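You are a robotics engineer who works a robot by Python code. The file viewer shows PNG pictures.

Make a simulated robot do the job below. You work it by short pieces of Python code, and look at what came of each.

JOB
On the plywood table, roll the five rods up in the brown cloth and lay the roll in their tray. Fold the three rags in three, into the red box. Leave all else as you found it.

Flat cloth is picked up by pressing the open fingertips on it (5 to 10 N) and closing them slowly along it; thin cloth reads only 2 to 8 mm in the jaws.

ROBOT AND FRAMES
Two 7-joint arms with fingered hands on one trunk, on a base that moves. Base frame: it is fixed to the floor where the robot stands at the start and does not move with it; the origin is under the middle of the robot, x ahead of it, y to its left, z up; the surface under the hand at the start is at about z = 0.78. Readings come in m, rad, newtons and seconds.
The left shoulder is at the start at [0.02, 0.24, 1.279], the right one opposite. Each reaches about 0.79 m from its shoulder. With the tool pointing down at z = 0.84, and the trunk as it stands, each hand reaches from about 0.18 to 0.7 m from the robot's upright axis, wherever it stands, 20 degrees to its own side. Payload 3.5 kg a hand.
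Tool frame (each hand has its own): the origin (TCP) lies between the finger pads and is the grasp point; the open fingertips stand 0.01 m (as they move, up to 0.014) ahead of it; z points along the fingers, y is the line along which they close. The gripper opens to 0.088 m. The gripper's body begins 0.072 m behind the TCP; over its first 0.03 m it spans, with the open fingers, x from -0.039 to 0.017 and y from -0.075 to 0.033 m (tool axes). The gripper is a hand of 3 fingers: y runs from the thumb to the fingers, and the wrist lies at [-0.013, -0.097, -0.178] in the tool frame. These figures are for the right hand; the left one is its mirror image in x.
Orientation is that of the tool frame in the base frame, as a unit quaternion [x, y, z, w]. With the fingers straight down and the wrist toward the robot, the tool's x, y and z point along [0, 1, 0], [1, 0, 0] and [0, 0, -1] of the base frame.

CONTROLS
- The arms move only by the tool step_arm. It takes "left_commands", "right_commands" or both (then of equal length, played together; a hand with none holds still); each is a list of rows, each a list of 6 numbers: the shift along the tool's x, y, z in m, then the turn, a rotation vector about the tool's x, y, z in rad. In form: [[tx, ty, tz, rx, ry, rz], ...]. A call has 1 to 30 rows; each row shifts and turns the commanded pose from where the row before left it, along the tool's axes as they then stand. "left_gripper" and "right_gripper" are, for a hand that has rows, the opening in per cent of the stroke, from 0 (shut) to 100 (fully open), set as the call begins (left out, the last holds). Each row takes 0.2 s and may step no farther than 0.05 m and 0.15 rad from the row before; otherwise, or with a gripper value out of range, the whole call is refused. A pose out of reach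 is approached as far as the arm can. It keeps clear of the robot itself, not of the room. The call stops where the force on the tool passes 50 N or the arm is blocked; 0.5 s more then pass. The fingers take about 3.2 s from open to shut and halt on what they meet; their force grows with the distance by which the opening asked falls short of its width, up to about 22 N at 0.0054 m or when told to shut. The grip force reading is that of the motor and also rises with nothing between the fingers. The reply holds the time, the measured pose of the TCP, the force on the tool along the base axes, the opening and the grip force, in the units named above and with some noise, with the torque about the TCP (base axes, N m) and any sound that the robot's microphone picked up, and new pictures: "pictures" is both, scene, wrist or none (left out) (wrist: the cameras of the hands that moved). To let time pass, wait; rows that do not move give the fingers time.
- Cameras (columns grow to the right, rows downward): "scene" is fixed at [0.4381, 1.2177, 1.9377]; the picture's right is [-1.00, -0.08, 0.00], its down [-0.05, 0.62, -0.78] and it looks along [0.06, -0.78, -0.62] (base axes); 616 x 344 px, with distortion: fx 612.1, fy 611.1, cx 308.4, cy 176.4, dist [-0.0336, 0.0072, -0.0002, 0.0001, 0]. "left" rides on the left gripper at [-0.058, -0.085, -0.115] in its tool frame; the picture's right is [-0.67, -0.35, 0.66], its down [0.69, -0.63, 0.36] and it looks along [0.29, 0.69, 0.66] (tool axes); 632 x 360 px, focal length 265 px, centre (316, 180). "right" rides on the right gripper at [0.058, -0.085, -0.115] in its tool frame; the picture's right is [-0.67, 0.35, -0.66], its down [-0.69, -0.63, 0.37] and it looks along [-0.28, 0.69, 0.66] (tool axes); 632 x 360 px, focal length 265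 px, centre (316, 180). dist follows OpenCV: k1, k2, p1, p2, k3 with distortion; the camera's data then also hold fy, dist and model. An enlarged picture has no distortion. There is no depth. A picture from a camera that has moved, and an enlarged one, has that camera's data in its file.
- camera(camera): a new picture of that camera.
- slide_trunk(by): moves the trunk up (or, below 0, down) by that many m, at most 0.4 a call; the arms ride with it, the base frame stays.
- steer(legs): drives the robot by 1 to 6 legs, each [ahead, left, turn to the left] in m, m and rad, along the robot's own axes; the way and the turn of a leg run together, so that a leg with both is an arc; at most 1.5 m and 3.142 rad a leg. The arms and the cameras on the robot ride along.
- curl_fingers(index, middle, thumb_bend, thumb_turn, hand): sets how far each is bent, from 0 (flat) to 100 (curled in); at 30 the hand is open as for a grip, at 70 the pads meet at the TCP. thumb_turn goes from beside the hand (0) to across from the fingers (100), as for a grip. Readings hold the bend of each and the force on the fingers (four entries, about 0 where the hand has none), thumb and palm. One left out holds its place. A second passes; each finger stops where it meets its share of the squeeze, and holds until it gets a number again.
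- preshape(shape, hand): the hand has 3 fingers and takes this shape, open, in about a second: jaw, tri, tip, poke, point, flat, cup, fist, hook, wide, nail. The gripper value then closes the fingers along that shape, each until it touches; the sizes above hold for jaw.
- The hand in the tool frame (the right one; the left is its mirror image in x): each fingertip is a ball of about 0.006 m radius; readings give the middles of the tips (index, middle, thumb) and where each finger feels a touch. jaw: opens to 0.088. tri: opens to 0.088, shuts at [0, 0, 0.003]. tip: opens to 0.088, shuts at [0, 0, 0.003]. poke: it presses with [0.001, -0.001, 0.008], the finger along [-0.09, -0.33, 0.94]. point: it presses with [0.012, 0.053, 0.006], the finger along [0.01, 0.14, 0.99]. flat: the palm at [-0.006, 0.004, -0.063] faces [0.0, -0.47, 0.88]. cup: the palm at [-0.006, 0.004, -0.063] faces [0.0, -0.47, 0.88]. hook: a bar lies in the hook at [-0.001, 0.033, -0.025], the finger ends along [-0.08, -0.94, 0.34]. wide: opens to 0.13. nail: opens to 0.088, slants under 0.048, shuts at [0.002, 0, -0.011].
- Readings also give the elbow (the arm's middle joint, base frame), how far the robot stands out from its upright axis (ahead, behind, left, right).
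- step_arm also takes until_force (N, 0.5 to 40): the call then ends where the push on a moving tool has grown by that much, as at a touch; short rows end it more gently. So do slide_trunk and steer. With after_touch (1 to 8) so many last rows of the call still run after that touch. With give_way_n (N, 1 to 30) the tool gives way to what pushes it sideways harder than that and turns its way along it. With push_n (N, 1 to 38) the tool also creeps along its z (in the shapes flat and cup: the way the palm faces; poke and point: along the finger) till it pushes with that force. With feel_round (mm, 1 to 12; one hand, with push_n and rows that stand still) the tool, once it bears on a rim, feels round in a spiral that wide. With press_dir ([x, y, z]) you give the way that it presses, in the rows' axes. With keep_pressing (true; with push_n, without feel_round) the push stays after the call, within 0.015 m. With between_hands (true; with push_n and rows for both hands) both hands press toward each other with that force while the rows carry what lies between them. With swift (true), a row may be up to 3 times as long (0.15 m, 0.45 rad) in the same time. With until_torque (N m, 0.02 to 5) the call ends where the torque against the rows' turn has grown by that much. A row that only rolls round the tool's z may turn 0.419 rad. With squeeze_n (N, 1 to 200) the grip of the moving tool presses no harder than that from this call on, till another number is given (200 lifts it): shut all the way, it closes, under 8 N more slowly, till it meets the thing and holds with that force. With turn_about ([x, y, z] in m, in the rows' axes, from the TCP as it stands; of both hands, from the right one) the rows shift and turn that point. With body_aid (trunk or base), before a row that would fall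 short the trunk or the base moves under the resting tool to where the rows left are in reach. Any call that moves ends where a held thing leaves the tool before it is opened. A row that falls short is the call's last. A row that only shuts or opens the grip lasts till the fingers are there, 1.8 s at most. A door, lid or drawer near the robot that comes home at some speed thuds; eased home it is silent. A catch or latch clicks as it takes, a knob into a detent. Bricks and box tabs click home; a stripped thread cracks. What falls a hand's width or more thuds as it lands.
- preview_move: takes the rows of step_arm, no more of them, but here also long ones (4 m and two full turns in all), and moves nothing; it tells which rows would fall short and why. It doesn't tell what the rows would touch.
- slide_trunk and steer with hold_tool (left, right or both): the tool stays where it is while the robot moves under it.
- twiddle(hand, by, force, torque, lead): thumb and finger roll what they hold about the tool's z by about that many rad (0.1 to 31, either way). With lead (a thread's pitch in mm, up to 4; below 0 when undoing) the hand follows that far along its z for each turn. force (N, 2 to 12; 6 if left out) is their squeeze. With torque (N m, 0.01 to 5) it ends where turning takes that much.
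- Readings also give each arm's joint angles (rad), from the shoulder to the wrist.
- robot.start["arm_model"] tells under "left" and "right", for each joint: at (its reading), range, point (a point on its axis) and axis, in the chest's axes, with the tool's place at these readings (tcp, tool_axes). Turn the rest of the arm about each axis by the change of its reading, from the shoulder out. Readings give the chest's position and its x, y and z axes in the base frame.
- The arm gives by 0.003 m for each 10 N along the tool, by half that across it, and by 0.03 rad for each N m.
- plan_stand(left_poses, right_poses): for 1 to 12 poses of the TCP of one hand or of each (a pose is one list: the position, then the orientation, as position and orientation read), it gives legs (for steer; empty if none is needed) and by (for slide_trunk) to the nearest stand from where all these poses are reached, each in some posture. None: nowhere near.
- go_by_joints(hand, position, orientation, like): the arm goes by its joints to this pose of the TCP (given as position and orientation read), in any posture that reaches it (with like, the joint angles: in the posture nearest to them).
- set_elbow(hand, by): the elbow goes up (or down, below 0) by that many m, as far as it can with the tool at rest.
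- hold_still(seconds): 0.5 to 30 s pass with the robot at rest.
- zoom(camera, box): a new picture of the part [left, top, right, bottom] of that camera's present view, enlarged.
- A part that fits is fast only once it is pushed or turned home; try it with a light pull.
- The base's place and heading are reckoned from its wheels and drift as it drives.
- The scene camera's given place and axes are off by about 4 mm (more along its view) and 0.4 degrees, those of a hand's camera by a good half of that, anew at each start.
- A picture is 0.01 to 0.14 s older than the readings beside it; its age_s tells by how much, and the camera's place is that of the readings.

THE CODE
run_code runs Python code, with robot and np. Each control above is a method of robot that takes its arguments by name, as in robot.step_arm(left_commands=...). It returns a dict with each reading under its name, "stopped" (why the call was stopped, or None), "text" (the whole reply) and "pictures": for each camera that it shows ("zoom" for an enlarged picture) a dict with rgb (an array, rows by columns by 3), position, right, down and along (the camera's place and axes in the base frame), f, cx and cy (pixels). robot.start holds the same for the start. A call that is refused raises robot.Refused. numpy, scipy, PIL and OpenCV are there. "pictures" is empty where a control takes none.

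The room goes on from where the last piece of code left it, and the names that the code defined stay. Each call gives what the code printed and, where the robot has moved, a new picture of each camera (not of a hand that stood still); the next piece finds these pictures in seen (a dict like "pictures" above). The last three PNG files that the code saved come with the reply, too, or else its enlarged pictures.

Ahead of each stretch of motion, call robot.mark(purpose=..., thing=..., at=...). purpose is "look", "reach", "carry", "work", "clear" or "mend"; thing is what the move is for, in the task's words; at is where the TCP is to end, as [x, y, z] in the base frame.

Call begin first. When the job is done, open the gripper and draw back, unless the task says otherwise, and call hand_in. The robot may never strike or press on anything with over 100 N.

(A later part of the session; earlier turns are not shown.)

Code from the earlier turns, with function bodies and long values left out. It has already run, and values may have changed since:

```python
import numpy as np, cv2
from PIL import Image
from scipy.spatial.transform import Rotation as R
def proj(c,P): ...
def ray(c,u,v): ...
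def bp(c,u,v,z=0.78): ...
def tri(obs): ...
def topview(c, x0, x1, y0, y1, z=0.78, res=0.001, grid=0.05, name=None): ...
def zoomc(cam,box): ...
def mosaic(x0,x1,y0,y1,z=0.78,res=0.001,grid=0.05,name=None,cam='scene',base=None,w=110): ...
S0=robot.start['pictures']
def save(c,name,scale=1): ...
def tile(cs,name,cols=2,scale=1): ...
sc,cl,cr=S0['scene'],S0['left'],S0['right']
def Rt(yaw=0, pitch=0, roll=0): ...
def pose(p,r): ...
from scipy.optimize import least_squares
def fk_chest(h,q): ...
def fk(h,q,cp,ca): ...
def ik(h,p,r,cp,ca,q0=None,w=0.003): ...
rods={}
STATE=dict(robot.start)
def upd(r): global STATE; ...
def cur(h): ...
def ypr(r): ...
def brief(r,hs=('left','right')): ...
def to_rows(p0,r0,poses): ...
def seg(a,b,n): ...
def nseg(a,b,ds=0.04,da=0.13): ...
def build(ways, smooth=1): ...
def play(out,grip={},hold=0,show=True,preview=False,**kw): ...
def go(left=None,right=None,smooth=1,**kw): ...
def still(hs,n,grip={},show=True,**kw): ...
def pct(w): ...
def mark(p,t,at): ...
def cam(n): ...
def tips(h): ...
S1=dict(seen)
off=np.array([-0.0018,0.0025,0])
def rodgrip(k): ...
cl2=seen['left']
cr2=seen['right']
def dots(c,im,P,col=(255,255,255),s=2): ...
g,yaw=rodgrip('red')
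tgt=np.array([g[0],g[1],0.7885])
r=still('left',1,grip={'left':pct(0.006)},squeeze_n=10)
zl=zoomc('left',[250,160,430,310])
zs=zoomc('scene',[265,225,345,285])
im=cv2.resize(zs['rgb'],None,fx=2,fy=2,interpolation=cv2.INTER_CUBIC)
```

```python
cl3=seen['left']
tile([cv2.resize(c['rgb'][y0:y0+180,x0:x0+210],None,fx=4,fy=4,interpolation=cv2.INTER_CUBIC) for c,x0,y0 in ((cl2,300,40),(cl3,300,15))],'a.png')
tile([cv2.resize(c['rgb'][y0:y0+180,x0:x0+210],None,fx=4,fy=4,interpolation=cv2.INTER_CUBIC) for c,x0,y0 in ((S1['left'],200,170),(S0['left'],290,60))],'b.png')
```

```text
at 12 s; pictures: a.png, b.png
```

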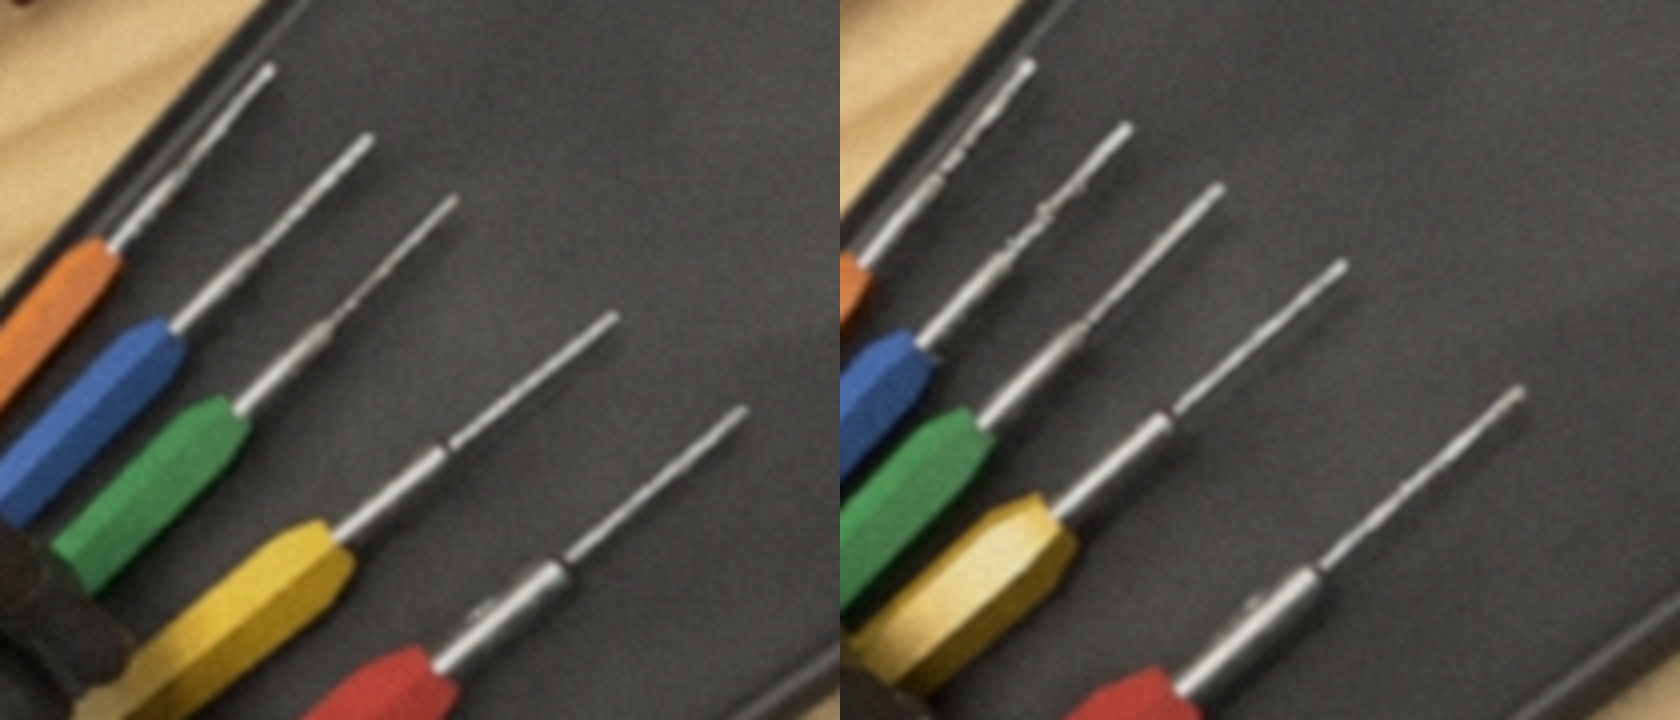

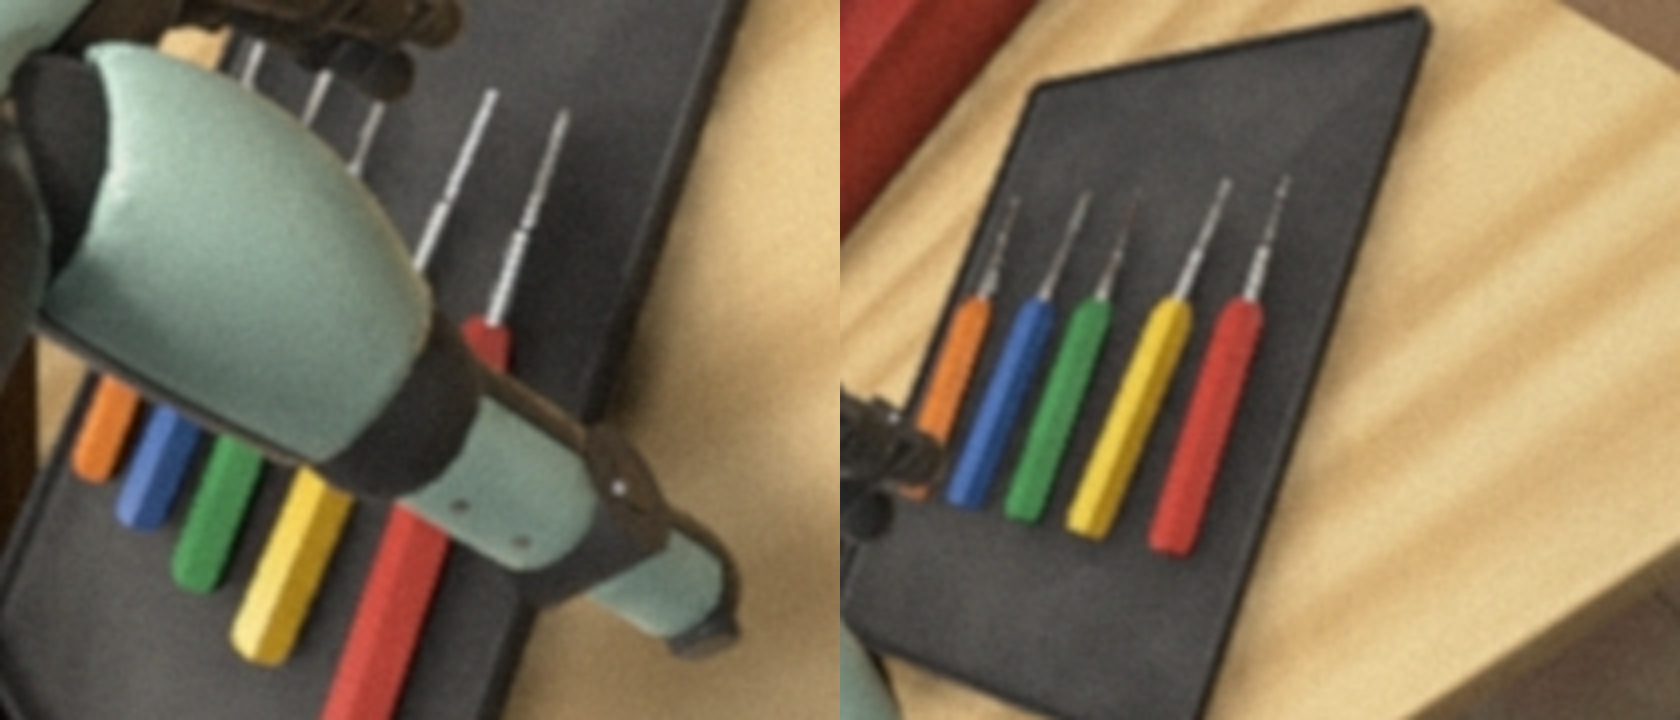

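```python
def P4(x0,y0,u,v,dx=0): return (x0+(u-dx+0.5)/4-0.5,y0+(v+0.5)/4-0.5)
tipobs={'orange':[(cl2,*P4(300,40,270,67)),(cl3,*P4(300,15,1030,63,840))],
 'blue':[(cl2,*P4(300,40,369,137)),(cl3,*P4(300,15,1128,126,840))],
 'green':[(cl2,*P4(300,40,454,199)),(cl3,*P4(300,15,1220,187,840))],
 'yellow':[(cl2,*P4(300,40,615,315)),(cl3,*P4(300,15,1344,263,840)),(S1['left'],*P4(200,170,493,91))],
 'red':[(cl2,*P4(300,40,744,408)),(S1['left'],*P4(200,170,565,111))]}
for k,o in tipobs.items(): print(k,tri(o),[bp(*a,0.7905) for a in o], rods[k][0])
print('nl',bp(S1['left'],591,315,0.781),bp(cl,554.5,117.5,0.781),bp(cr,41,180,0.781))
print('fl',bp(S1['left'],357,62,0.781),bp(cl,403,21.5,0.781),bp(cr,263,75,0.781),bp(S1['right'],133,39,0.781),bp(cr2,292,40,0.781))
print('fr',bp(S1['right'],269,188,0.781),'nr',bp(cr2,90,181,0.781),bp(cr,248,358,0.781))
zs=zoomc('scene',[225,145,365,225]); save(zs,'zs.png',2)
```

```text
orange (array([0.7118, 0.1148, 0.7873]), [np.float64(0.0), np.float64(0.0)]) [array([0.7074, 0.1127, 0.7905]), array([0.7064, 0.1122, 0.7905])] [0.7151 0.1129 0.7846]
blue (array([0.6758, 0.0901, 0.7874]), [np.float64(0.0), np.float64(0.0)]) [array([0.6722, 0.0885, 0.7905]), array([0.6714, 0.0881, 0.7905])] [0.6797 0.0889 0.7846]
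green (array([0.6583, 0.076 , 0.7798]), [np.float64(0.0003), np.float64(0.0003)]) [array([0.6478, 0.072 , 0.7905]), array([0.6456, 0.0706, 0.7905])] [0.6546 0.0723 0.7843]
yellow (array([0.609 , 0.0468, 0.7977]), [np.float64(0.0012), np.float64(0.0038), np.float64(0.003)]) [array([0.6128, 0.0481, 0.7905]), array([0.6199, 0.0523, 0.7905]), array([0.6136, 0.0468, 0.7905])] [0.6196 0.0481 0.7841]
red (array([0.5933, 0.0337, 0.7884]), [np.float64(0.0004), np.float64(0.0004)]) [array([0.5916, 0.0337, 0.7905]), array([0.5918, 0.0327, 0.7905])] [0.598  0.0328 0.7837]
nl [ 0.4334 -0.0439  0.781 ] [ 0.4347 -0.0435  0.781 ] [ 0.437  -0.0466  0.781 ]
fl [ 0.7418 -0.0782  0.781 ] [ 0.7453 -0.0789  0.781 ] [ 0.7506 -0.0794  0.781 ] [ 0.7498 -0.0844  0.781 ] [ 0.7488 -0.0843  0.781 ]
fr [ 0.7273 -0.3206  0.781 ] nr [ 0.4106 -0.289   0.781 ] [ 0.4154 -0.2846  0.781 ]
at 12 s; pictures: zs.png
```

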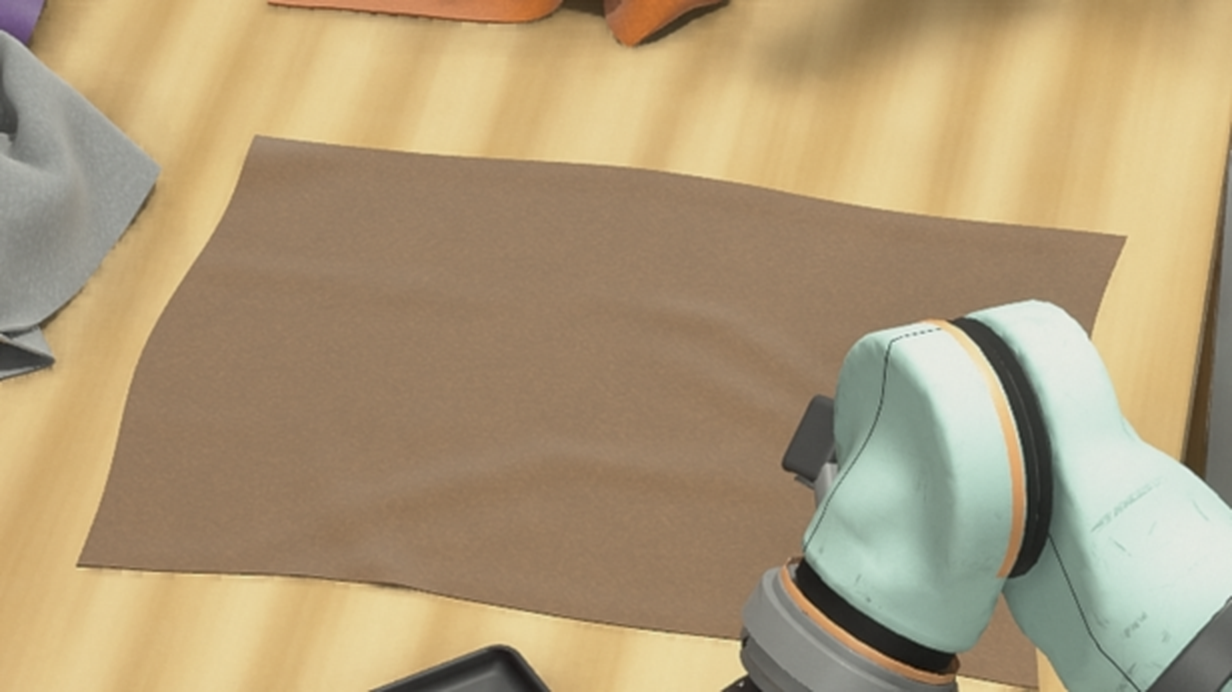

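```python
zsc=zs
corr=[((255/2,135/2),(0.7275,-0.3206,0.781)),((77/2,566/2),(0.7485,-0.082,0.781)),((1127/2,237/2),(0.411,-0.288,0.781))]
for uv,P in corr: print(bp(zsc,*uv,0.781),P)
ZS0=dict(position=sc['position'],right=sc['right'],down=sc['down'],along=sc['along'])
def applyc(c,x):
    c=dict(c); Rr=R.from_rotvec(x[:3])
    for k in('right','down','along'): c[k]=Rr.apply(ZS0[k])
    c['position']=ZS0['position']+x[3:6]; return c
zrod=zoomc('scene',[228,235,328,305])
obs=[(zsc,uv,np.array(P)) for uv,P in corr]+[(zrod,(201/2,211/2),np.array([0.709,0.1135,0.7895])),(zrod,(348/2,155/2),np.array([0.673,0.089,0.7895])),(zrod,(449/2,116/2),np.array([0.648,0.072,0.7895]))]
def f(x): return np.r_[np.concatenate([(proj(applyc(c,x),P)-uv)/c['f']*1.7/0.0015 for c,uv,P in obs]),x[:3]/0.007,x[3:]/0.004]
s=least_squares(f,np.zeros(6)); XS=s.x; print(XS,f(XS).round(1))
def zoomc(camn,box):
    c=robot.zoom(camera=camn,box=[int(b) for b in box])['pictures']['zoom']
    return applyc(c,XS) if camn=='scene' else c
def cam(n):
    c=robot.camera(camera=n)['pictures'][n]
    return applyc(c,XS) if n=='scene' else c
ZT=0.780
# cloth frame
CU=np.array([np.cos(np.radians(-6.3)),np.sin(np.radians(-6.3)),0]);CV=np.array([-CU[1],CU[0],0]);CO=np.array([0.426,-0.166,0])
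def CF(s,v,z): return CO+CU*s+CV*v+np.array([0,0,z])
p,rr=cur('left')
tgt=CF(0.095+0.003,0.011,0.803)
mark('carry','red rod',tgt)
w=[(p+[0,0,0.012],Rt(36.2),0.008),(p+[-0.002,-0.015,0.045],Rt(33),0.02),(CF(0.098,0.05,0.838),Rt(-3),0.04),(CF(0.098,0.013,0.818),Rt(-6.3),0.025),(tgt,Rt(-6.3),0.01)]
r=go(left=w)
```

```text
[ 0.7323 -0.3081  0.781 ] (0.7275, -0.3206, 0.781)
[ 0.7556 -0.0687  0.781 ] (0.7485, -0.082, 0.781)
[ 0.4141 -0.2724  0.781 ] (0.411, -0.288, 0.781)
[-0.0055  0.0051  0.0006 -0.0005  0.0017 -0.0016] [ 0.5 -0.3  2.1 -1.8 -1.5 -0.9 -0.7  1.2 -0.2  0.9 -0.1  0.8 -0.8  0.7  0.1 -0.1  0.4 -0.4]
t 14.8 stopped None
  left [ 0.5273 -0.1653  0.7967] ypr [-5.9  0.1  0.3] F [1.1, 0.5, 1.0] gap 0.0089 gf 10.2 ff [6.5, 3.5, 0.1, 0.0, 10.1, 0.0] elb [0.317, 0.107, 0.889]
  >> left joints allow a turn about the tool's z of: [5.411, -0.349]
at 15 s; pictures: scene, left, 056_zoom.png
```

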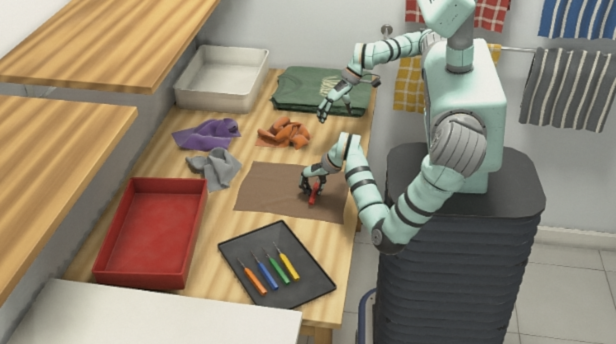

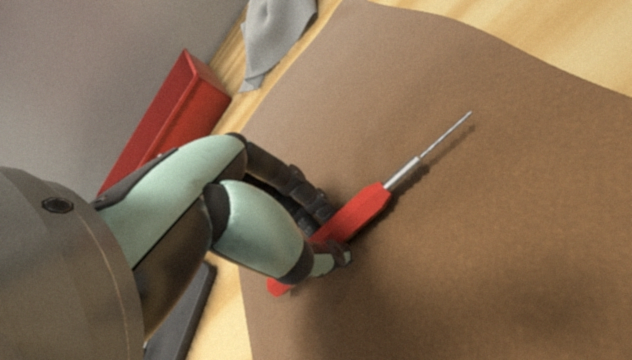

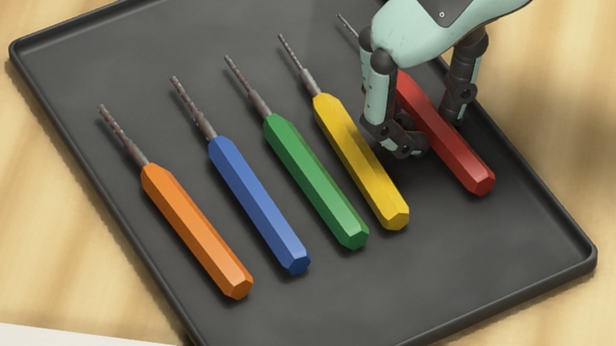

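```python
CMD={}
def meas(h): return np.array(STATE[h+'_position']),R.from_quat(STATE[h+'_orientation'])
def cur(h): return CMD[h] if CMD.get(h) is not None else meas(h)
def tips(h):
    p,r=meas(h); return r.apply(np.array(STATE[h+'_fingertips']))+p
def resync(h,comp=False):
    p,r=meas(h)
    if comp:
        F=np.array(STATE.get(h+'_mean force',STATE[h+'_contact_force'])); z=r.apply([0,0,1.])
        p=p-0.00015*F-0.00015*z*(F@z)
    CMD[h]=(p,r)
def play(out,grip={},hold=0,show=True,preview=False,**kw):
    hs=list(out); rows={h:to_rows(*cur(h),out[h])+[[0.]*6]*hold for h in hs}
    n=len(rows[hs[0]])
    if preview:
        r=robot.preview_move(**{h+'_commands':rows[h][:30] for h in hs}); print(n,'rows;',r['text'].split('\n')[0] if 'every row' in r['text'] else r['text']); return r
    for i in range(0,n,30):
        a={h+'_commands':rows[h][i:i+30] for h in hs}
        if i==0: a.update({h+'_gripper':float(g) for h,g in grip.items()})
        r=upd(robot.step_arm(**a,**kw))
        if r['stopped']: break
    for h in hs:
        CMD[h]=(np.array(out[h][-1][0]),out[h][-1][1]); e=meas(h)[0]-CMD[h][0]
        free=np.linalg.norm(STATE[h+'_contact_force'])<3
        if show: print('  err',h,(e*1000).round(1))
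        if r['stopped'] or 'push_n' in kw: resync(h,True)
        elif free and np.linalg.norm(e)>0.002: resync(h)
    if show: brief(r,hs)
    return r
def brief(r,hs=('left','right')):
    print('t',r.get('time_s'),'stopped',r.get('stopped'))
    for h in hs:
        if h+'_position' in r:
            print(' ',h,np.array(r[h+'_position']),'ypr',ypr(R.from_quat(r[h+'_orientation'])).round(1),'F',r.get(h+'_mean force',r.get(h+'_contact_force')),'gap',r.get(h+'_finger_gap'),'gf',r.get(h+'_gripper_force'),'ff',r.get(h+'_finger forces'),'elb',r.get(h+'_elbow'))
    known=('time_s','left_','right_','trunk travel','robot x','stands out','chest','left joints allow','right joints allow')
    for ln in r['text'].split('\n'):
        if ln and not ln.startswith(known): print('  >>',ln)
def upd(r):
    for h in('left','right'): STATE.pop(h+'_mean force',None)
    for k,v in r.items():
        if k!='pictures': STATE[k]=v
    return r
print(STATE['left_fingertips'])
resync('left')
p,rr=cur('left')
tgt=CF(0.098,0.011,0.7935)
mark('carry','red rod',tgt)
go(left=[(tgt,Rt(-6.3),0.004)])
still('left',1,grip={'left':pct(0.0235)})
off=np.array([-0.0052,0.0005,0])
g,yaw=rodgrip('orange'); print(g,yaw)
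hov=np.array([g[0],g[1],0.815])
mark('reach','orange rod',hov)
w=[(tgt+[0,0,0.02],Rt(-6.3),0.012),(tgt+[0.01,0.03,0.05],Rt(-2),0.03),(hov+[-0.01,-0.03,0.03],Rt(yaw-3),0.045),(hov,Rt(yaw),0.02)]
r=go(left=w)
```

```text
[[-0.0046, 0.0079, 0.0033], [0.0103, 0.0094, 0.0031], [0.001, -0.0152, 0.0025]]
  err left [-0.5  0.7 -0.7]
t 15.6 stopped None
  left [ 0.5241 -0.1651  0.7928] ypr [-6.5 -0.   0. ] F [1.9, -0.4, 0.2] gap 0.0089 gf 10.0 ff [6.5, 3.5, 0.0, 0.0, 10.0, 0.0] elb [0.315, 0.111, 0.888]
t 16.7 stopped None
  left [ 0.5242 -0.1652  0.7931] ypr [-6.5  0.  -0.2] F [1.94, -0.45, 0.26] gap 0.0217 gf 0.1 ff [0.0, 0.1, 0.1, 0.1, 0.0, 0.1] elb [0.315, 0.111, 0.888]
[0.6521 0.1889 0.785 ] 37.43048716414946
  err left [ 0.5  1.  -0.3]
t 19.9 stopped None
  left [0.6526 0.1899 0.8147] ypr [37.  -0.2  0.3] F [0.1, -1.0, 0.4] gap 0.0217 gf 0.2 ff [0.0, 0.0, 0.1, 0.0, 0.0, 0.0] elb [0.311, 0.244, 0.915]
at 20 s; pictures: scene, left
```

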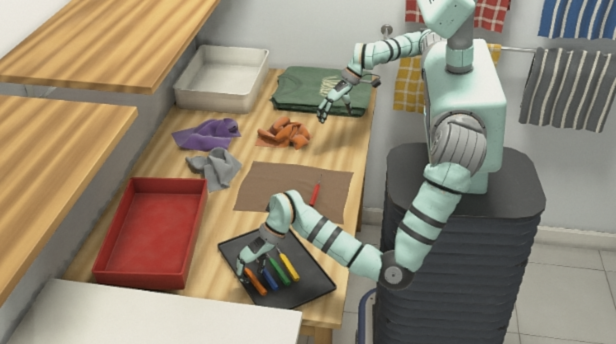

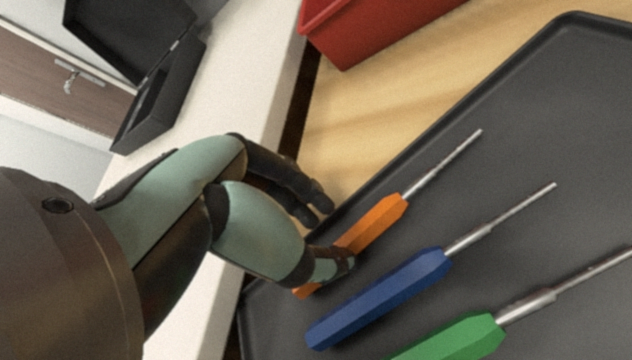

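```python
c=seen['left']
topview(c,0.54,0.74,0.03,0.27,z=0.7905,res=0.00025,grid=0.02,name='tl.png')
print('orange',bp(c,481,130,0.7905),bp(c,404,198,0.7905),bp(c,299,291,0.7905))
print('blue',bp(c,555,184,0.7905),bp(c,445,253,0.7905),bp(c,314,338,0.7905))
print('green',bp(c,497,321,0.7905))
c=cam('right'); topview(c,0.38,0.78,-0.34,-0.02,z=0.789,res=0.0005,name='tr.png');
```

```text
orange [0.7075 0.113  0.7905] [0.6754 0.1551 0.7905] [0.6182 0.2297 0.7905]
blue [0.673  0.0896 0.7905] [0.6445 0.1344 0.7905] [0.5937 0.2117 0.7905]
green [0.6179 0.1163 0.7905]
at 20 s; pictures: tl.png, tr.png
```

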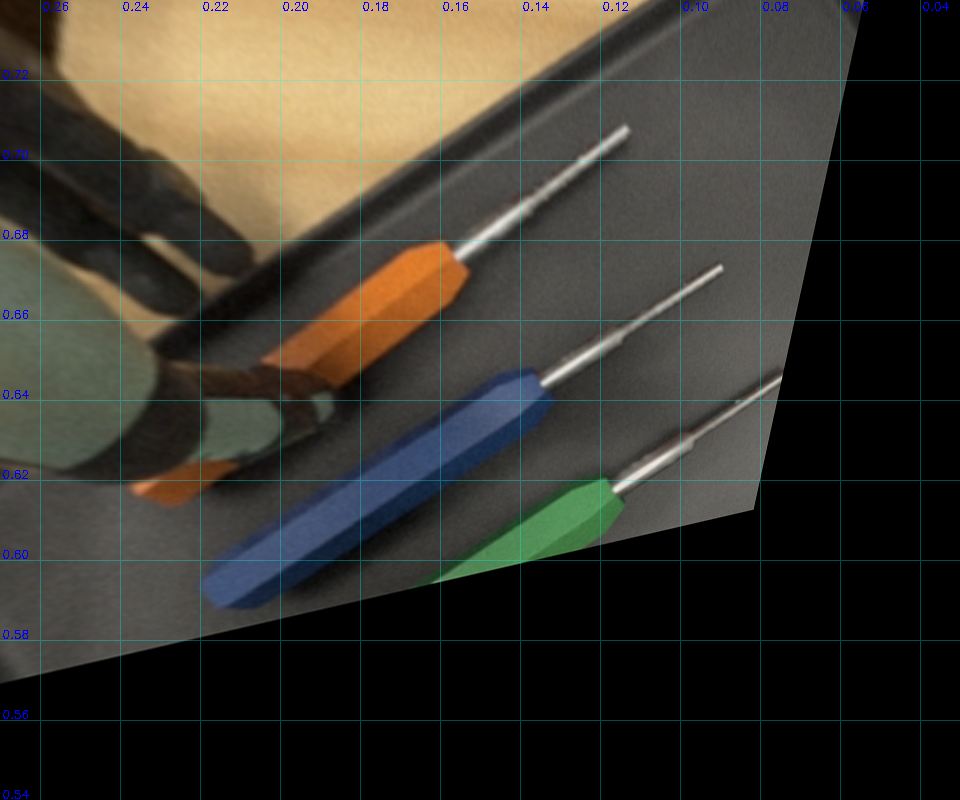

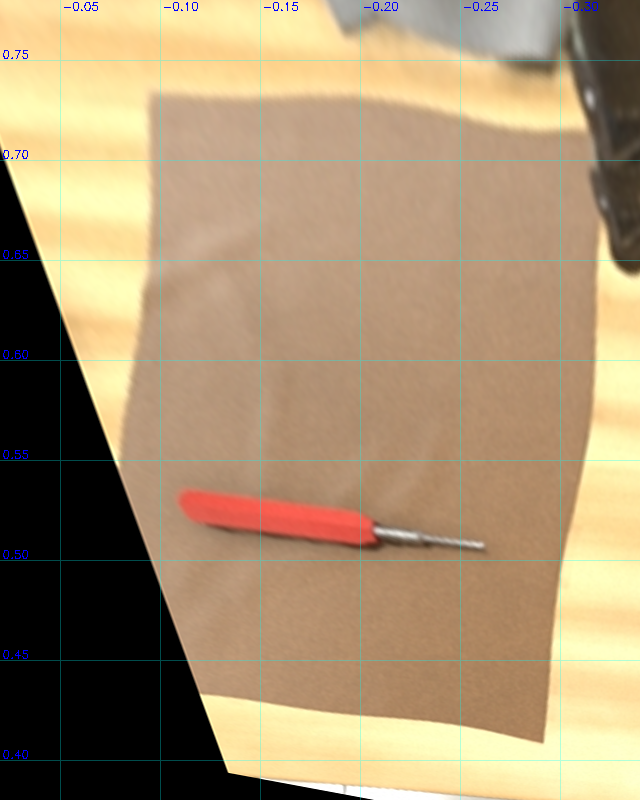

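```python
RODS={'orange':(np.array([0.7075,0.113,0]),np.array([0.6754,0.1551,0])),'blue':(np.array([0.673,0.0896,0]),np.array([0.6445,0.1344,0]))}
def rg(k,dy=0):
    t,s=RODS[k]; d=(t-s)/np.linalg.norm(t-s); n=np.array([-d[1],d[0],0])
    return s-d*0.0425+n*dy, np.degrees(np.arctan2(d[1],d[0]))+90
g,yaw=rg('orange',-0.001); print(g,yaw)
tgt=g+[0,0,0.7955]
mark('reach','orange rod',tgt)
r=go(left=[(g+[0,0,0.808],Rt(yaw),0.005),(tgt,Rt(yaw),0.005)],smooth=0,until_force=5)
r=still('left',1,grip={'left':pct(0.006)},squeeze_n=10)
print(STATE['left_fingertips'],STATE.get('left_touch'))
```

```text
[0.6488 0.1883 0.    ] 37.324444728247826
  err left [ 0.7  0.7 -0.4]
t 21.4 stopped None
  left [0.6495 0.189  0.7951] ypr [37.  -0.2  0.3] F [-2.0, 1.4, 1.5] gap 0.0217 gf 0.1 ff [0.0, 0.0, 0.0, 0.1, 0.1, 0.0] elb [0.303, 0.246, 0.913]
t 22.5 stopped None
  left [0.6494 0.189  0.7952] ypr [37.  -0.2  0.3] F [-1.89, 1.51, 1.57] gap 0.013 gf 9.7 ff [5.8, 3.0, 0.1, 0.1, 8.8, 0.1] elb [0.303, 0.246, 0.913]
[[-0.0052, 0.0119, 0.0021], [0.0103, 0.0125, 0.003], [-0.0001, -0.0111, 0.002]] [[-0.0051, 0.0089, 0.0029], [0.0103, 0.0096, 0.0021], [-0.0003, -0.0068, 0.0024]]
at 23 s; pictures: scene, left
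```

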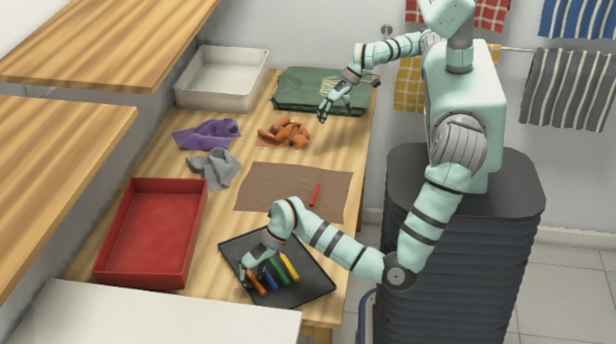

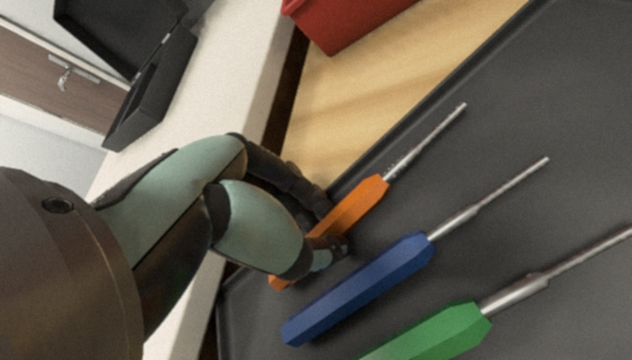

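```python
def carry_rod(name,s,z,v=0.011,yaw0=None,dyaw=0):
    p,rr=cur('left'); y0=ypr(rr)[0]
    tgt=CF(s,v,z); mark('carry',name+' rod',tgt); Y=-6.3+dyaw
    w=[(p+[0,0,0.012],rr,0.008),(p+[-0.008,-0.02,0.045],Rt(y0-3),0.025),(CF(s,v+0.045,0.845),Rt(Y+3),0.045),(CF(s,v+0.002,z+0.022),Rt(Y),0.025),(CF(s,v,z+0.005),Rt(Y),0.01),(tgt,Rt(Y),0.005)]
    return go(left=w)
def to_rod(name,g,yaw,zh=0.815):
    p,rr=cur('left'); hov=np.array([g[0],g[1],zh]); mark('reach',name+' rod',hov)
    w=[(p+[0,0,0.02],rr,0.012),(np.r_[p[:2]+[0.01,0.03],0.845],Rt(-2),0.03),(hov+[-0.01,-0.03,0.03],Rt(yaw-3),0.045),(hov,Rt(yaw),0.02)]
    return go(left=w)
r=carry_rod('orange',0.1265,0.7945)
if abs(STATE['left_finger_gap']-0.012)<0.005 and not r['stopped']:
    still('left',1,grip={'left':pct(0.022)})
    g,yaw=rg('blue',0.001)
    r=to_rod('blue',g,yaw)
c=cam('right'); topview(c,0.44,0.62,-0.32,-0.06,z=0.789,res=0.0004,grid=0.02,name='tr.png');
topview(cam('left'),0.52,0.70,0.03,0.24,z=0.7905,res=0.0003,grid=0.02,name='tl.png');
```

```text
err left [-0.2  0.8 -0.8]
t 26.2 stopped None
  left [ 0.5527 -0.1681  0.7937] ypr [-6.3 -0.1  0.2] F [-1.0, 0.1, -0.8] gap 0.0109 gf 9.9 ff [5.7, 2.8, 0.1, 0.0, 8.6, 0.0] elb [0.359, 0.119, 0.911]
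t 27.4 stopped None
  left [ 0.5527 -0.168   0.7942] ypr [-6.3 -0.1  0.2] F [-1.05, 0.08, -0.77] gap 0.0207 gf 0.1 ff [0.0, 0.0, 0.0, 0.0, 0.1, 0.1] elb [0.359, 0.119, 0.911]
  err left [ 0.9  1.1 -0.7]
t 30.8 stopped None
  left [0.6234 0.1719 0.8143] ypr [32.4 -0.2  0.1] F [-1.2, -1.4, 0.5] gap 0.0217 gf 0.1 ff [0.0, 0.0, 0.0, 0.1, 0.0, 0.0] elb [0.295, 0.277, 0.928]
at 31 s; pictures: scene, left, tr.png, tl.png
```

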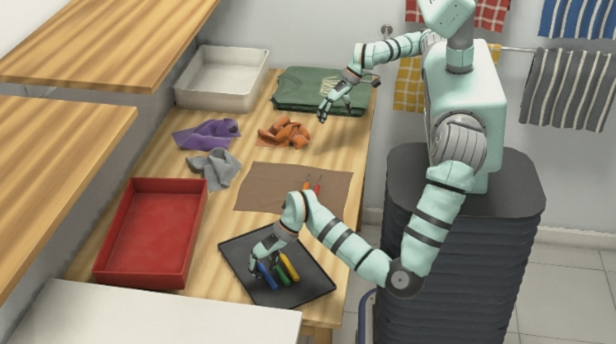

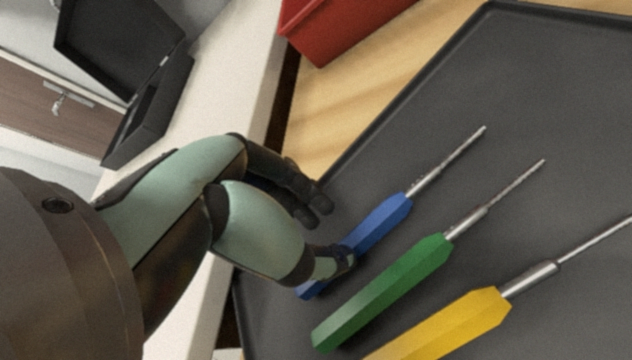

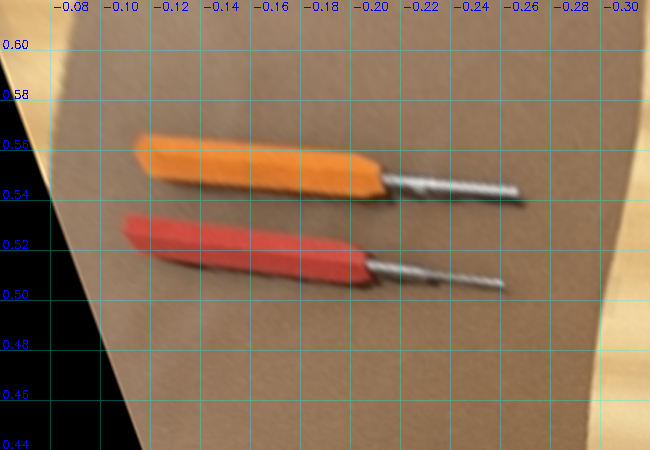

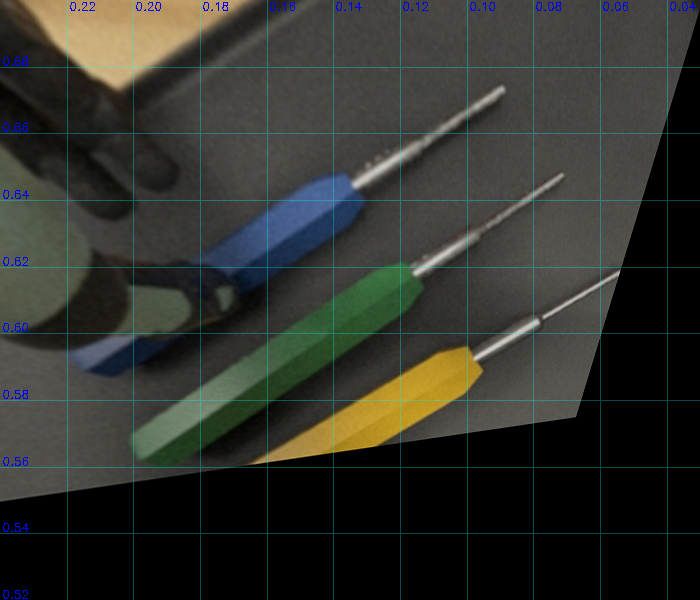

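```python
RODS['green']=(np.array([0.6477,0.0712,0]),np.array([0.6178,0.116,0])); RODS['yellow']=(np.array([0.6186,0.054,0]),np.array([0.592,0.0985,0]))
def grab_rod(name,dy=0.001):
    g,yaw=rg(name,dy); tgt=g+[0,0,0.7955]; mark('reach',name+' rod',tgt)
    r=go(left=[(g+[0,0,0.808],Rt(yaw),0.007),(tgt,Rt(yaw),0.005)],smooth=0,until_force=5)
    r=still('left',1,grip={'left':pct(0.006)},squeeze_n=10)
    ft=np.array(STATE['left_fingertips']); yc=(ft[:2,1].mean()+ft[2,1])/2; print('yc',yc)
    return yc
yc=grab_rod('blue')
assert STATE['left_finger_gap']>0.008
r=carry_rod('blue',0.111-yc,0.8065,v=0.010,dyaw=0.5)
if STATE['left_finger_gap']>0.008 and not r['stopped']:
    still('left',1,grip={'left':pct(0.021)})
    g,yaw=rg('green',0.002)
    r=to_rod('green',g,yaw)
c=cam('right'); topview(c,0.44,0.62,-0.32,-0.06,z=0.789,res=0.0004,grid=0.02,name='tr.png');
topview(cam('left'),0.52,0.70,0.03,0.24,z=0.7905,res=0.0003,grid=0.02,name='tl.png');
```

```text
err left [ 0.9  0.9 -0.5]
t 32.1 stopped None
  left [0.6234 0.1717 0.795 ] ypr [32.4 -0.1  0.1] F [-0.2, -0.2, 0.5] gap 0.0217 gf 0.0 ff [0.0, 0.0, 0.1, 0.1, 0.0, 0.0] elb [0.2921, 0.28, 0.928]
t 33.2 stopped None
  left [0.6234 0.1719 0.795 ] ypr [32.4 -0.1  0.1] F [-0.13, -0.21, 0.71] gap 0.0127 gf 10.2 ff [5.5, 2.9, 0.0, 0.0, 8.4, 0.0] elb [0.2921, 0.28, 0.928]
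yc 0.0007499999999999998
  err left [-0.4  0.5 -1. ]
t 36.8 stopped None
  left [ 0.5363 -0.1677  0.8055] ypr [-5.8  0.1  0.1] F [0.7, -0.2, 0.3] gap 0.0123 gf 10.2 ff [5.6, 2.9, 0.1, 0.0, 8.7, 0.1] elb [0.352, 0.118, 0.907]
t 38.1 stopped None
  left [ 0.5363 -0.1676  0.806 ] ypr [-5.8  0.1  0.1] F [0.89, -0.44, 0.87] gap 0.0201 gf 0.1 ff [0.0, 0.0, 0.0, 0.0, 1.0, 0.0] elb [0.352, 0.118, 0.907]
  err left [ 0.9  2.1 -1.2]
t 41.2 stopped None
  left [0.5968 0.1546 0.8138] ypr [33.4 -0.2  0.1] F [-0.1, -0.1, 1.0] gap 0.0215 gf 0.0 ff [0.0, 0.1, 0.0, 0.0, 0.0, 0.0] elb [0.279, 0.267, 0.915]
at 41 s; pictures: scene, left, tr.png, tl.png
```

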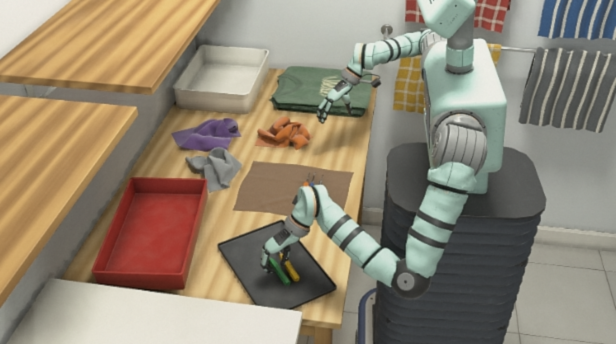

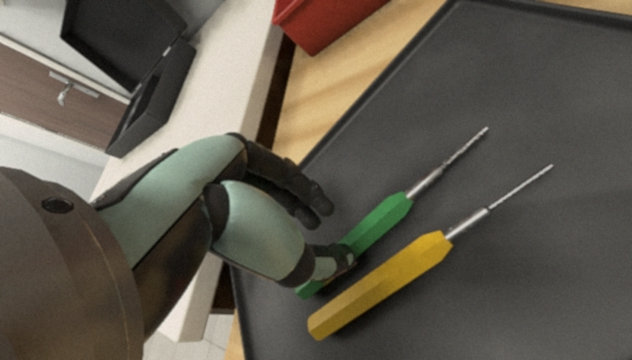

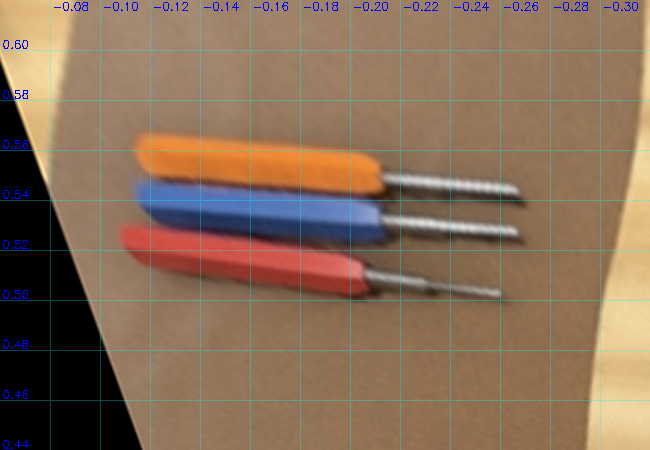

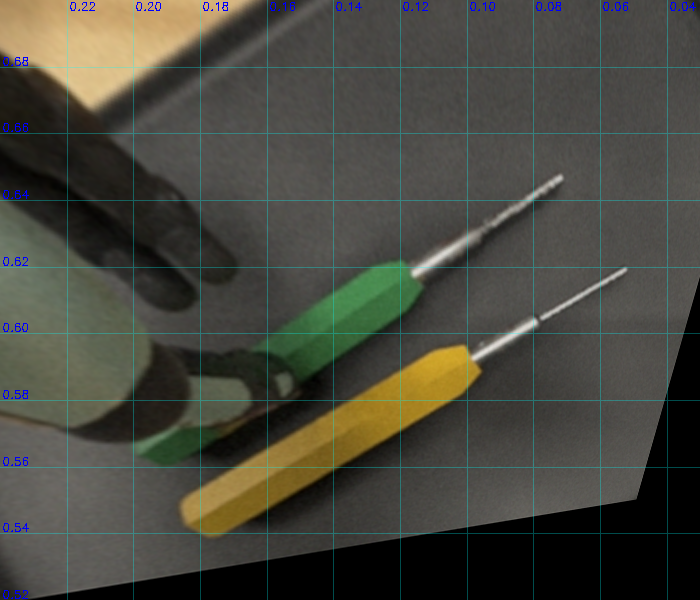

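```python
yc=grab_rod('green',0.002)
assert STATE['left_finger_gap']>0.008
c=cam('left'); save(c,'g.png')
r=carry_rod('green',0.100-yc,0.8085,v=0.011,dyaw=0)
if STATE['left_finger_gap']>0.008 and not r['stopped']:
    still('left',1,grip={'left':pct(0.021)})
    g,yaw=rg('yellow',-0.001)
    r=to_rod('yellow',g,yaw)
c=cam('right'); topview(c,0.44,0.62,-0.32,-0.06,z=0.793,res=0.0004,grid=0.02,name='tr.png');
topview(cam('left'),0.50,0.68,0.02,0.23,z=0.7905,res=0.0003,grid=0.02,name='tl.png');
```

```text
err left [ 0.4 -1.1  0. ]
t 42.5 stopped None
  left [0.5963 0.1514 0.7955] ypr [33.9  0.3  0. ] F [-2.6, -0.5, 1.1] gap 0.0215 gf 0.1 ff [0.1, 0.1, 0.0, 0.0, 0.0, 0.1] elb [0.275, 0.266, 0.913]
t 43.8 stopped None
  left [0.5961 0.1518 0.7954] ypr [33.9  0.3  0. ] F [-2.4, -0.49, 1.06] gap 0.0139 gf 10.0 ff [5.5, 2.9, 0.1, 0.0, 8.5, 0.0] elb [0.274, 0.266, 0.913]
yc -0.0004499999999999999
  err left [ 0.3 -1.5 -0.4]
t 47.3 stopped None
  left [ 0.5274 -0.1676  0.8081] ypr [-6.3  0.1  0.1] F [0.1, 0.4, 0.1] gap 0.0144 gf 9.8 ff [5.0, 3.0, 0.0, 0.0, 8.1, 0.1] elb [0.346, 0.118, 0.903]
t 48.6 stopped None
  left [ 0.5275 -0.1675  0.8082] ypr [-6.3  0.1  0.1] F [0.04, 0.34, 0.23] gap 0.0217 gf 0.0 ff [0.0, 0.0, 0.1, 0.0, 0.1, 0.1] elb [0.346, 0.119, 0.903]
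  err left [-0.2 -0.6  0. ]
t 51.6 stopped None
  left [0.5691 0.1339 0.815 ] ypr [31.   0.1 -0.1] F [-1.2, -1.2, -0.2] gap 0.0223 gf 0.1 ff [0.1, 0.1, 0.0, 0.0, 0.1, 0.1] elb [0.26, 0.262, 0.906]
at 52 s; pictures: scene, left, g.png, tr.png, tl.png
```

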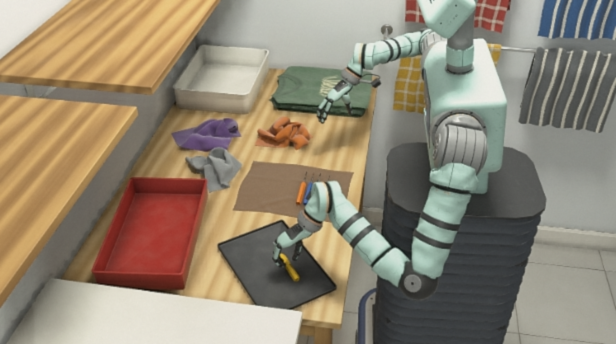

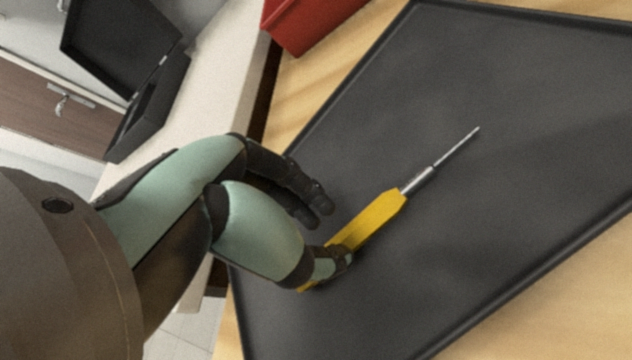

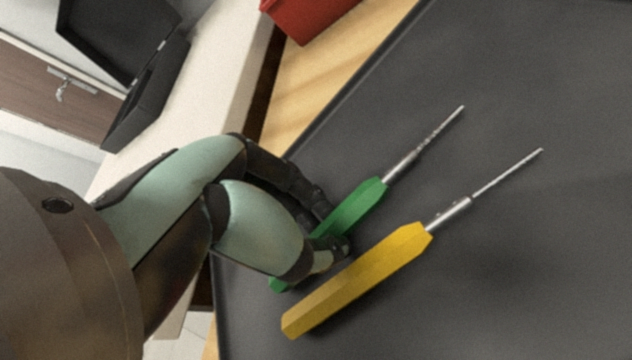

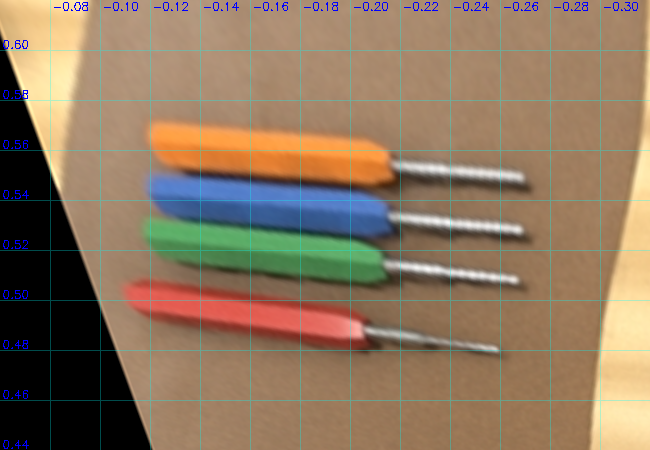

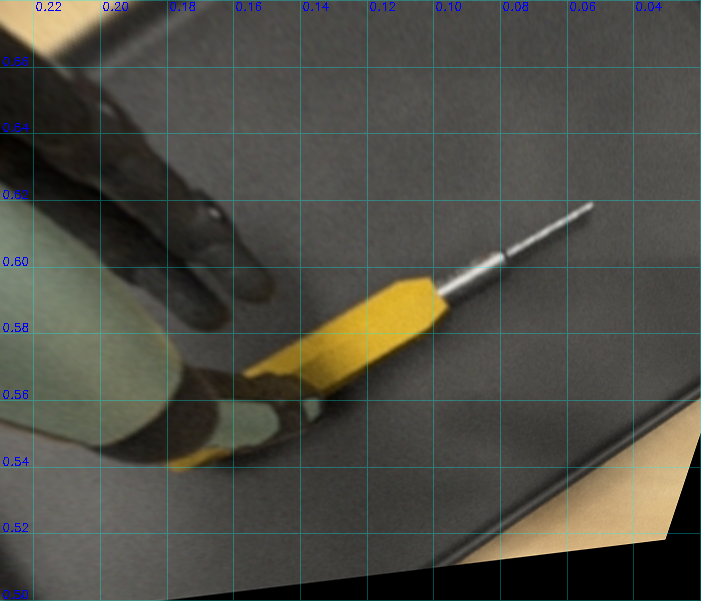

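```python
yc=grab_rod('yellow',0.0)
assert STATE['left_finger_gap']>0.008
r=carry_rod('yellow',0.167-yc,0.7945,v=0.010,dyaw=0)
if STATE['left_finger_gap']>0.008 and not r['stopped']:
    still('left',1,grip={'left':pct(0.0245)})
c=cam('right'); topview(c,0.40,0.66,-0.32,-0.04,z=0.781,res=0.0004,grid=0.02,name='tr.png');
```

```text
err left [-0.4 -1.  -0.1]
t 53.0 stopped None
  left [0.5698 0.134  0.7954] ypr [31.   0.1  0.1] F [-0.4, 1.3, 0.5] gap 0.0223 gf 0.1 ff [0.0, 0.0, 0.0, 0.0, 0.1, 0.0] elb [0.257, 0.265, 0.907]
t 54.2 stopped None
  left [0.57   0.1337 0.7956] ypr [31.   0.1 -0.1] F [-0.38, 1.35, 0.66] gap 0.0149 gf 10.0 ff [4.5, 2.9, 0.0, 0.1, 7.2, 0.0] elb [0.257, 0.265, 0.907]
yc -0.0012500000000000002
  err left [ 0.9 -1.8  0.1]
t 57.7 stopped None
  left [ 0.5952 -0.1763  0.7946] ypr [-6.3  0.2  0. ] F [0.5, -0.8, 0.2] gap 0.0145 gf 10.3 ff [4.3, 3.9, 0.0, 0.0, 7.9, 0.0] elb [0.392, 0.112, 0.935]
t 59.0 stopped None
  left [ 0.5952 -0.1762  0.795 ] ypr [-6.3  0.1 -0.1] F [0.44, -0.89, 0.37] gap 0.024 gf 0.1 ff [0.0, 0.1, 0.0, 0.0, 0.0, 0.0] elb [0.392, 0.113, 0.935]
at 59 s; pictures: scene, left, tr.png
```

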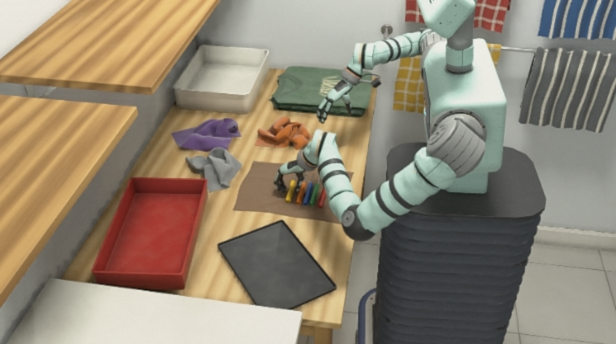

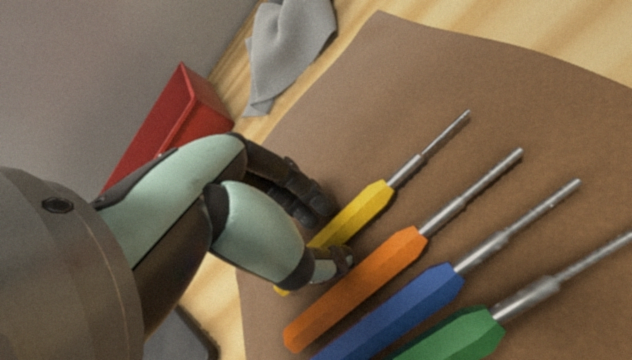

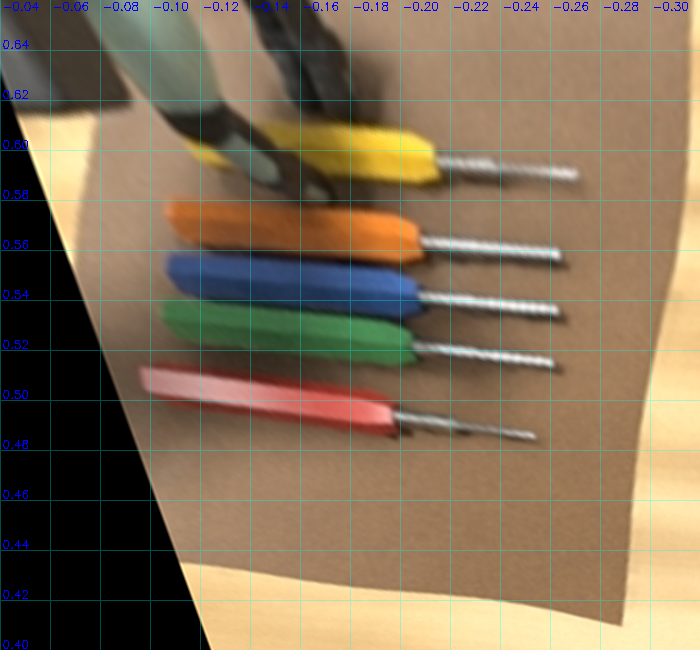

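```python
resync('right')
p,rr=cur('left')
RL,RR=Rt(-10,-2),Rt(-2.5,-2)
tl,tr_=CF(0.0255,0.092,0.800),CF(0.0255,-0.092,0.800)
pr,rrr=cur('right')
wl=[(p+[0,0,0.022],rr,0.011),(CF(0.14,0.04,0.845),Rt(-7),0.03),(tl+[0.012,0,0.035],RL,0.035),(tl,RL,0.012)]
wr=[(pr+[0,0.008,-0.005],Rt(27)),(pr+[-0.002,0.04,-0.03],Rt(18)),(tr_+[0.005,-0.005,0.035],RR),(tr_,RR)]
o=build({'left':wl,'right':wr}); r=play(o,preview=True)
if 'every row' in r['text']:
    mark('reach','brown cloth',tl)
    r=play(o,grip={'right':pct(0.029)})
    print(STATE['left_fingertips'],STATE['right_fingertips']); print(tips('left'),tips('right'))
```

```text
12 rows; right hand would fall short: row 1, 2, 3, 4, 5, 6, 7, 8 (row 1: joint 4 at its end (1 is at the shoulder); short by 0.005 m and 0.035 rad; another posture of the arm reaches the last pose; with body_aid the robot looks for a place from which the rows are in reach)
left fingertips at the last pose, as now bent (base frame): [[0.479, -0.087, 0.796], [0.482, -0.072, 0.796], [0.445, -0.075, 0.798]]
right fingertips at the last pose, as now bent (base frame): [[0.488, -0.256, 0.798], [0.489, -0.27, 0.797], [0.389, -0.257, 0.802]]
at 59 s; pictures: scene
```

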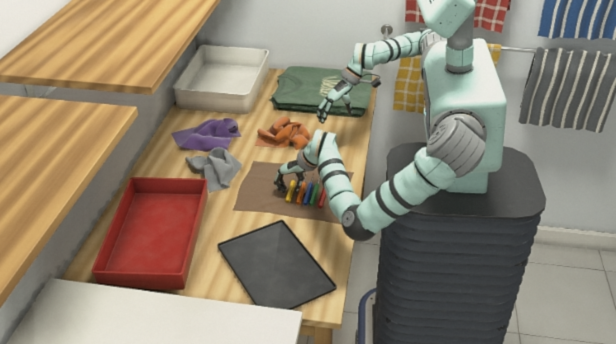

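```python
RL,RR=Rt(-10,-1),Rt(-2.5,-1)
wl=[(p+[0,0,0.022],rr,0.011),(CF(0.14,0.04,0.845),Rt(-7),0.03),(tl+[0.012,0,0.035],RL,0.035),(tl,RL,0.012)]
wr=[(pr+[0.012,0.012,-0.025],Rt(28)),(pr+[0.012,0.05,-0.06],Rt(20)),(tr_+[0.012,-0.005,0.025],RR),(tr_,RR)]
o=build({'left':wl,'right':wr}); r=play(o,preview=True)
if 'every row' in r['text']:
    mark('reach','brown cloth',tl)
    r=play(o,grip={'right':pct(0.027)})
    print(STATE['left_fingertips'],STATE['right_fingertips']); print(tips('left'),tips('right'))
```

```text
12 rows; every row is in reach
  err left [ 1.  -0.9  0. ]
  err right [-1.9  1.8  2.2]
t 62.5 stopped None
  left [ 0.4624 -0.0783  0.8   ] ypr [-10.   -0.7   0.2] F [-0.7, 1.5, -1.0] gap 0.0244 gf 0.0 ff [0.0, 0.0, 0.1, 0.1, 0.0, 0.0] elb [0.298, 0.216, 0.898]
  right [ 0.4394 -0.2584  0.8022] ypr [-2.4 -0.6 -0. ] F [0.2, -0.7, 0.5] gap 0.0258 gf 0.0 ff [0.1, 0.1, 0.0, 0.1, 0.0, 0.0] elb [0.182, -0.486, 0.889]
[[-0.0047, 0.0181, 0.0029], [0.0096, 0.0178, 0.0028], [0.0002, -0.0177, 0.0019]] [[0.0056, 0.0189, 0.003], [-0.0091, 0.0207, 0.0048], [-0.0005, -0.0202, 0.0037]]
[[ 0.4794 -0.086   0.7968]
 [ 0.4816 -0.0719  0.797 ]
 [ 0.445  -0.075   0.7983]] [[ 0.4585 -0.2536  0.799 ]
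 [ 0.4596 -0.2684  0.7972]
 [ 0.4192 -0.258   0.7987]]
at 63 s; pictures: scene, right, left
```

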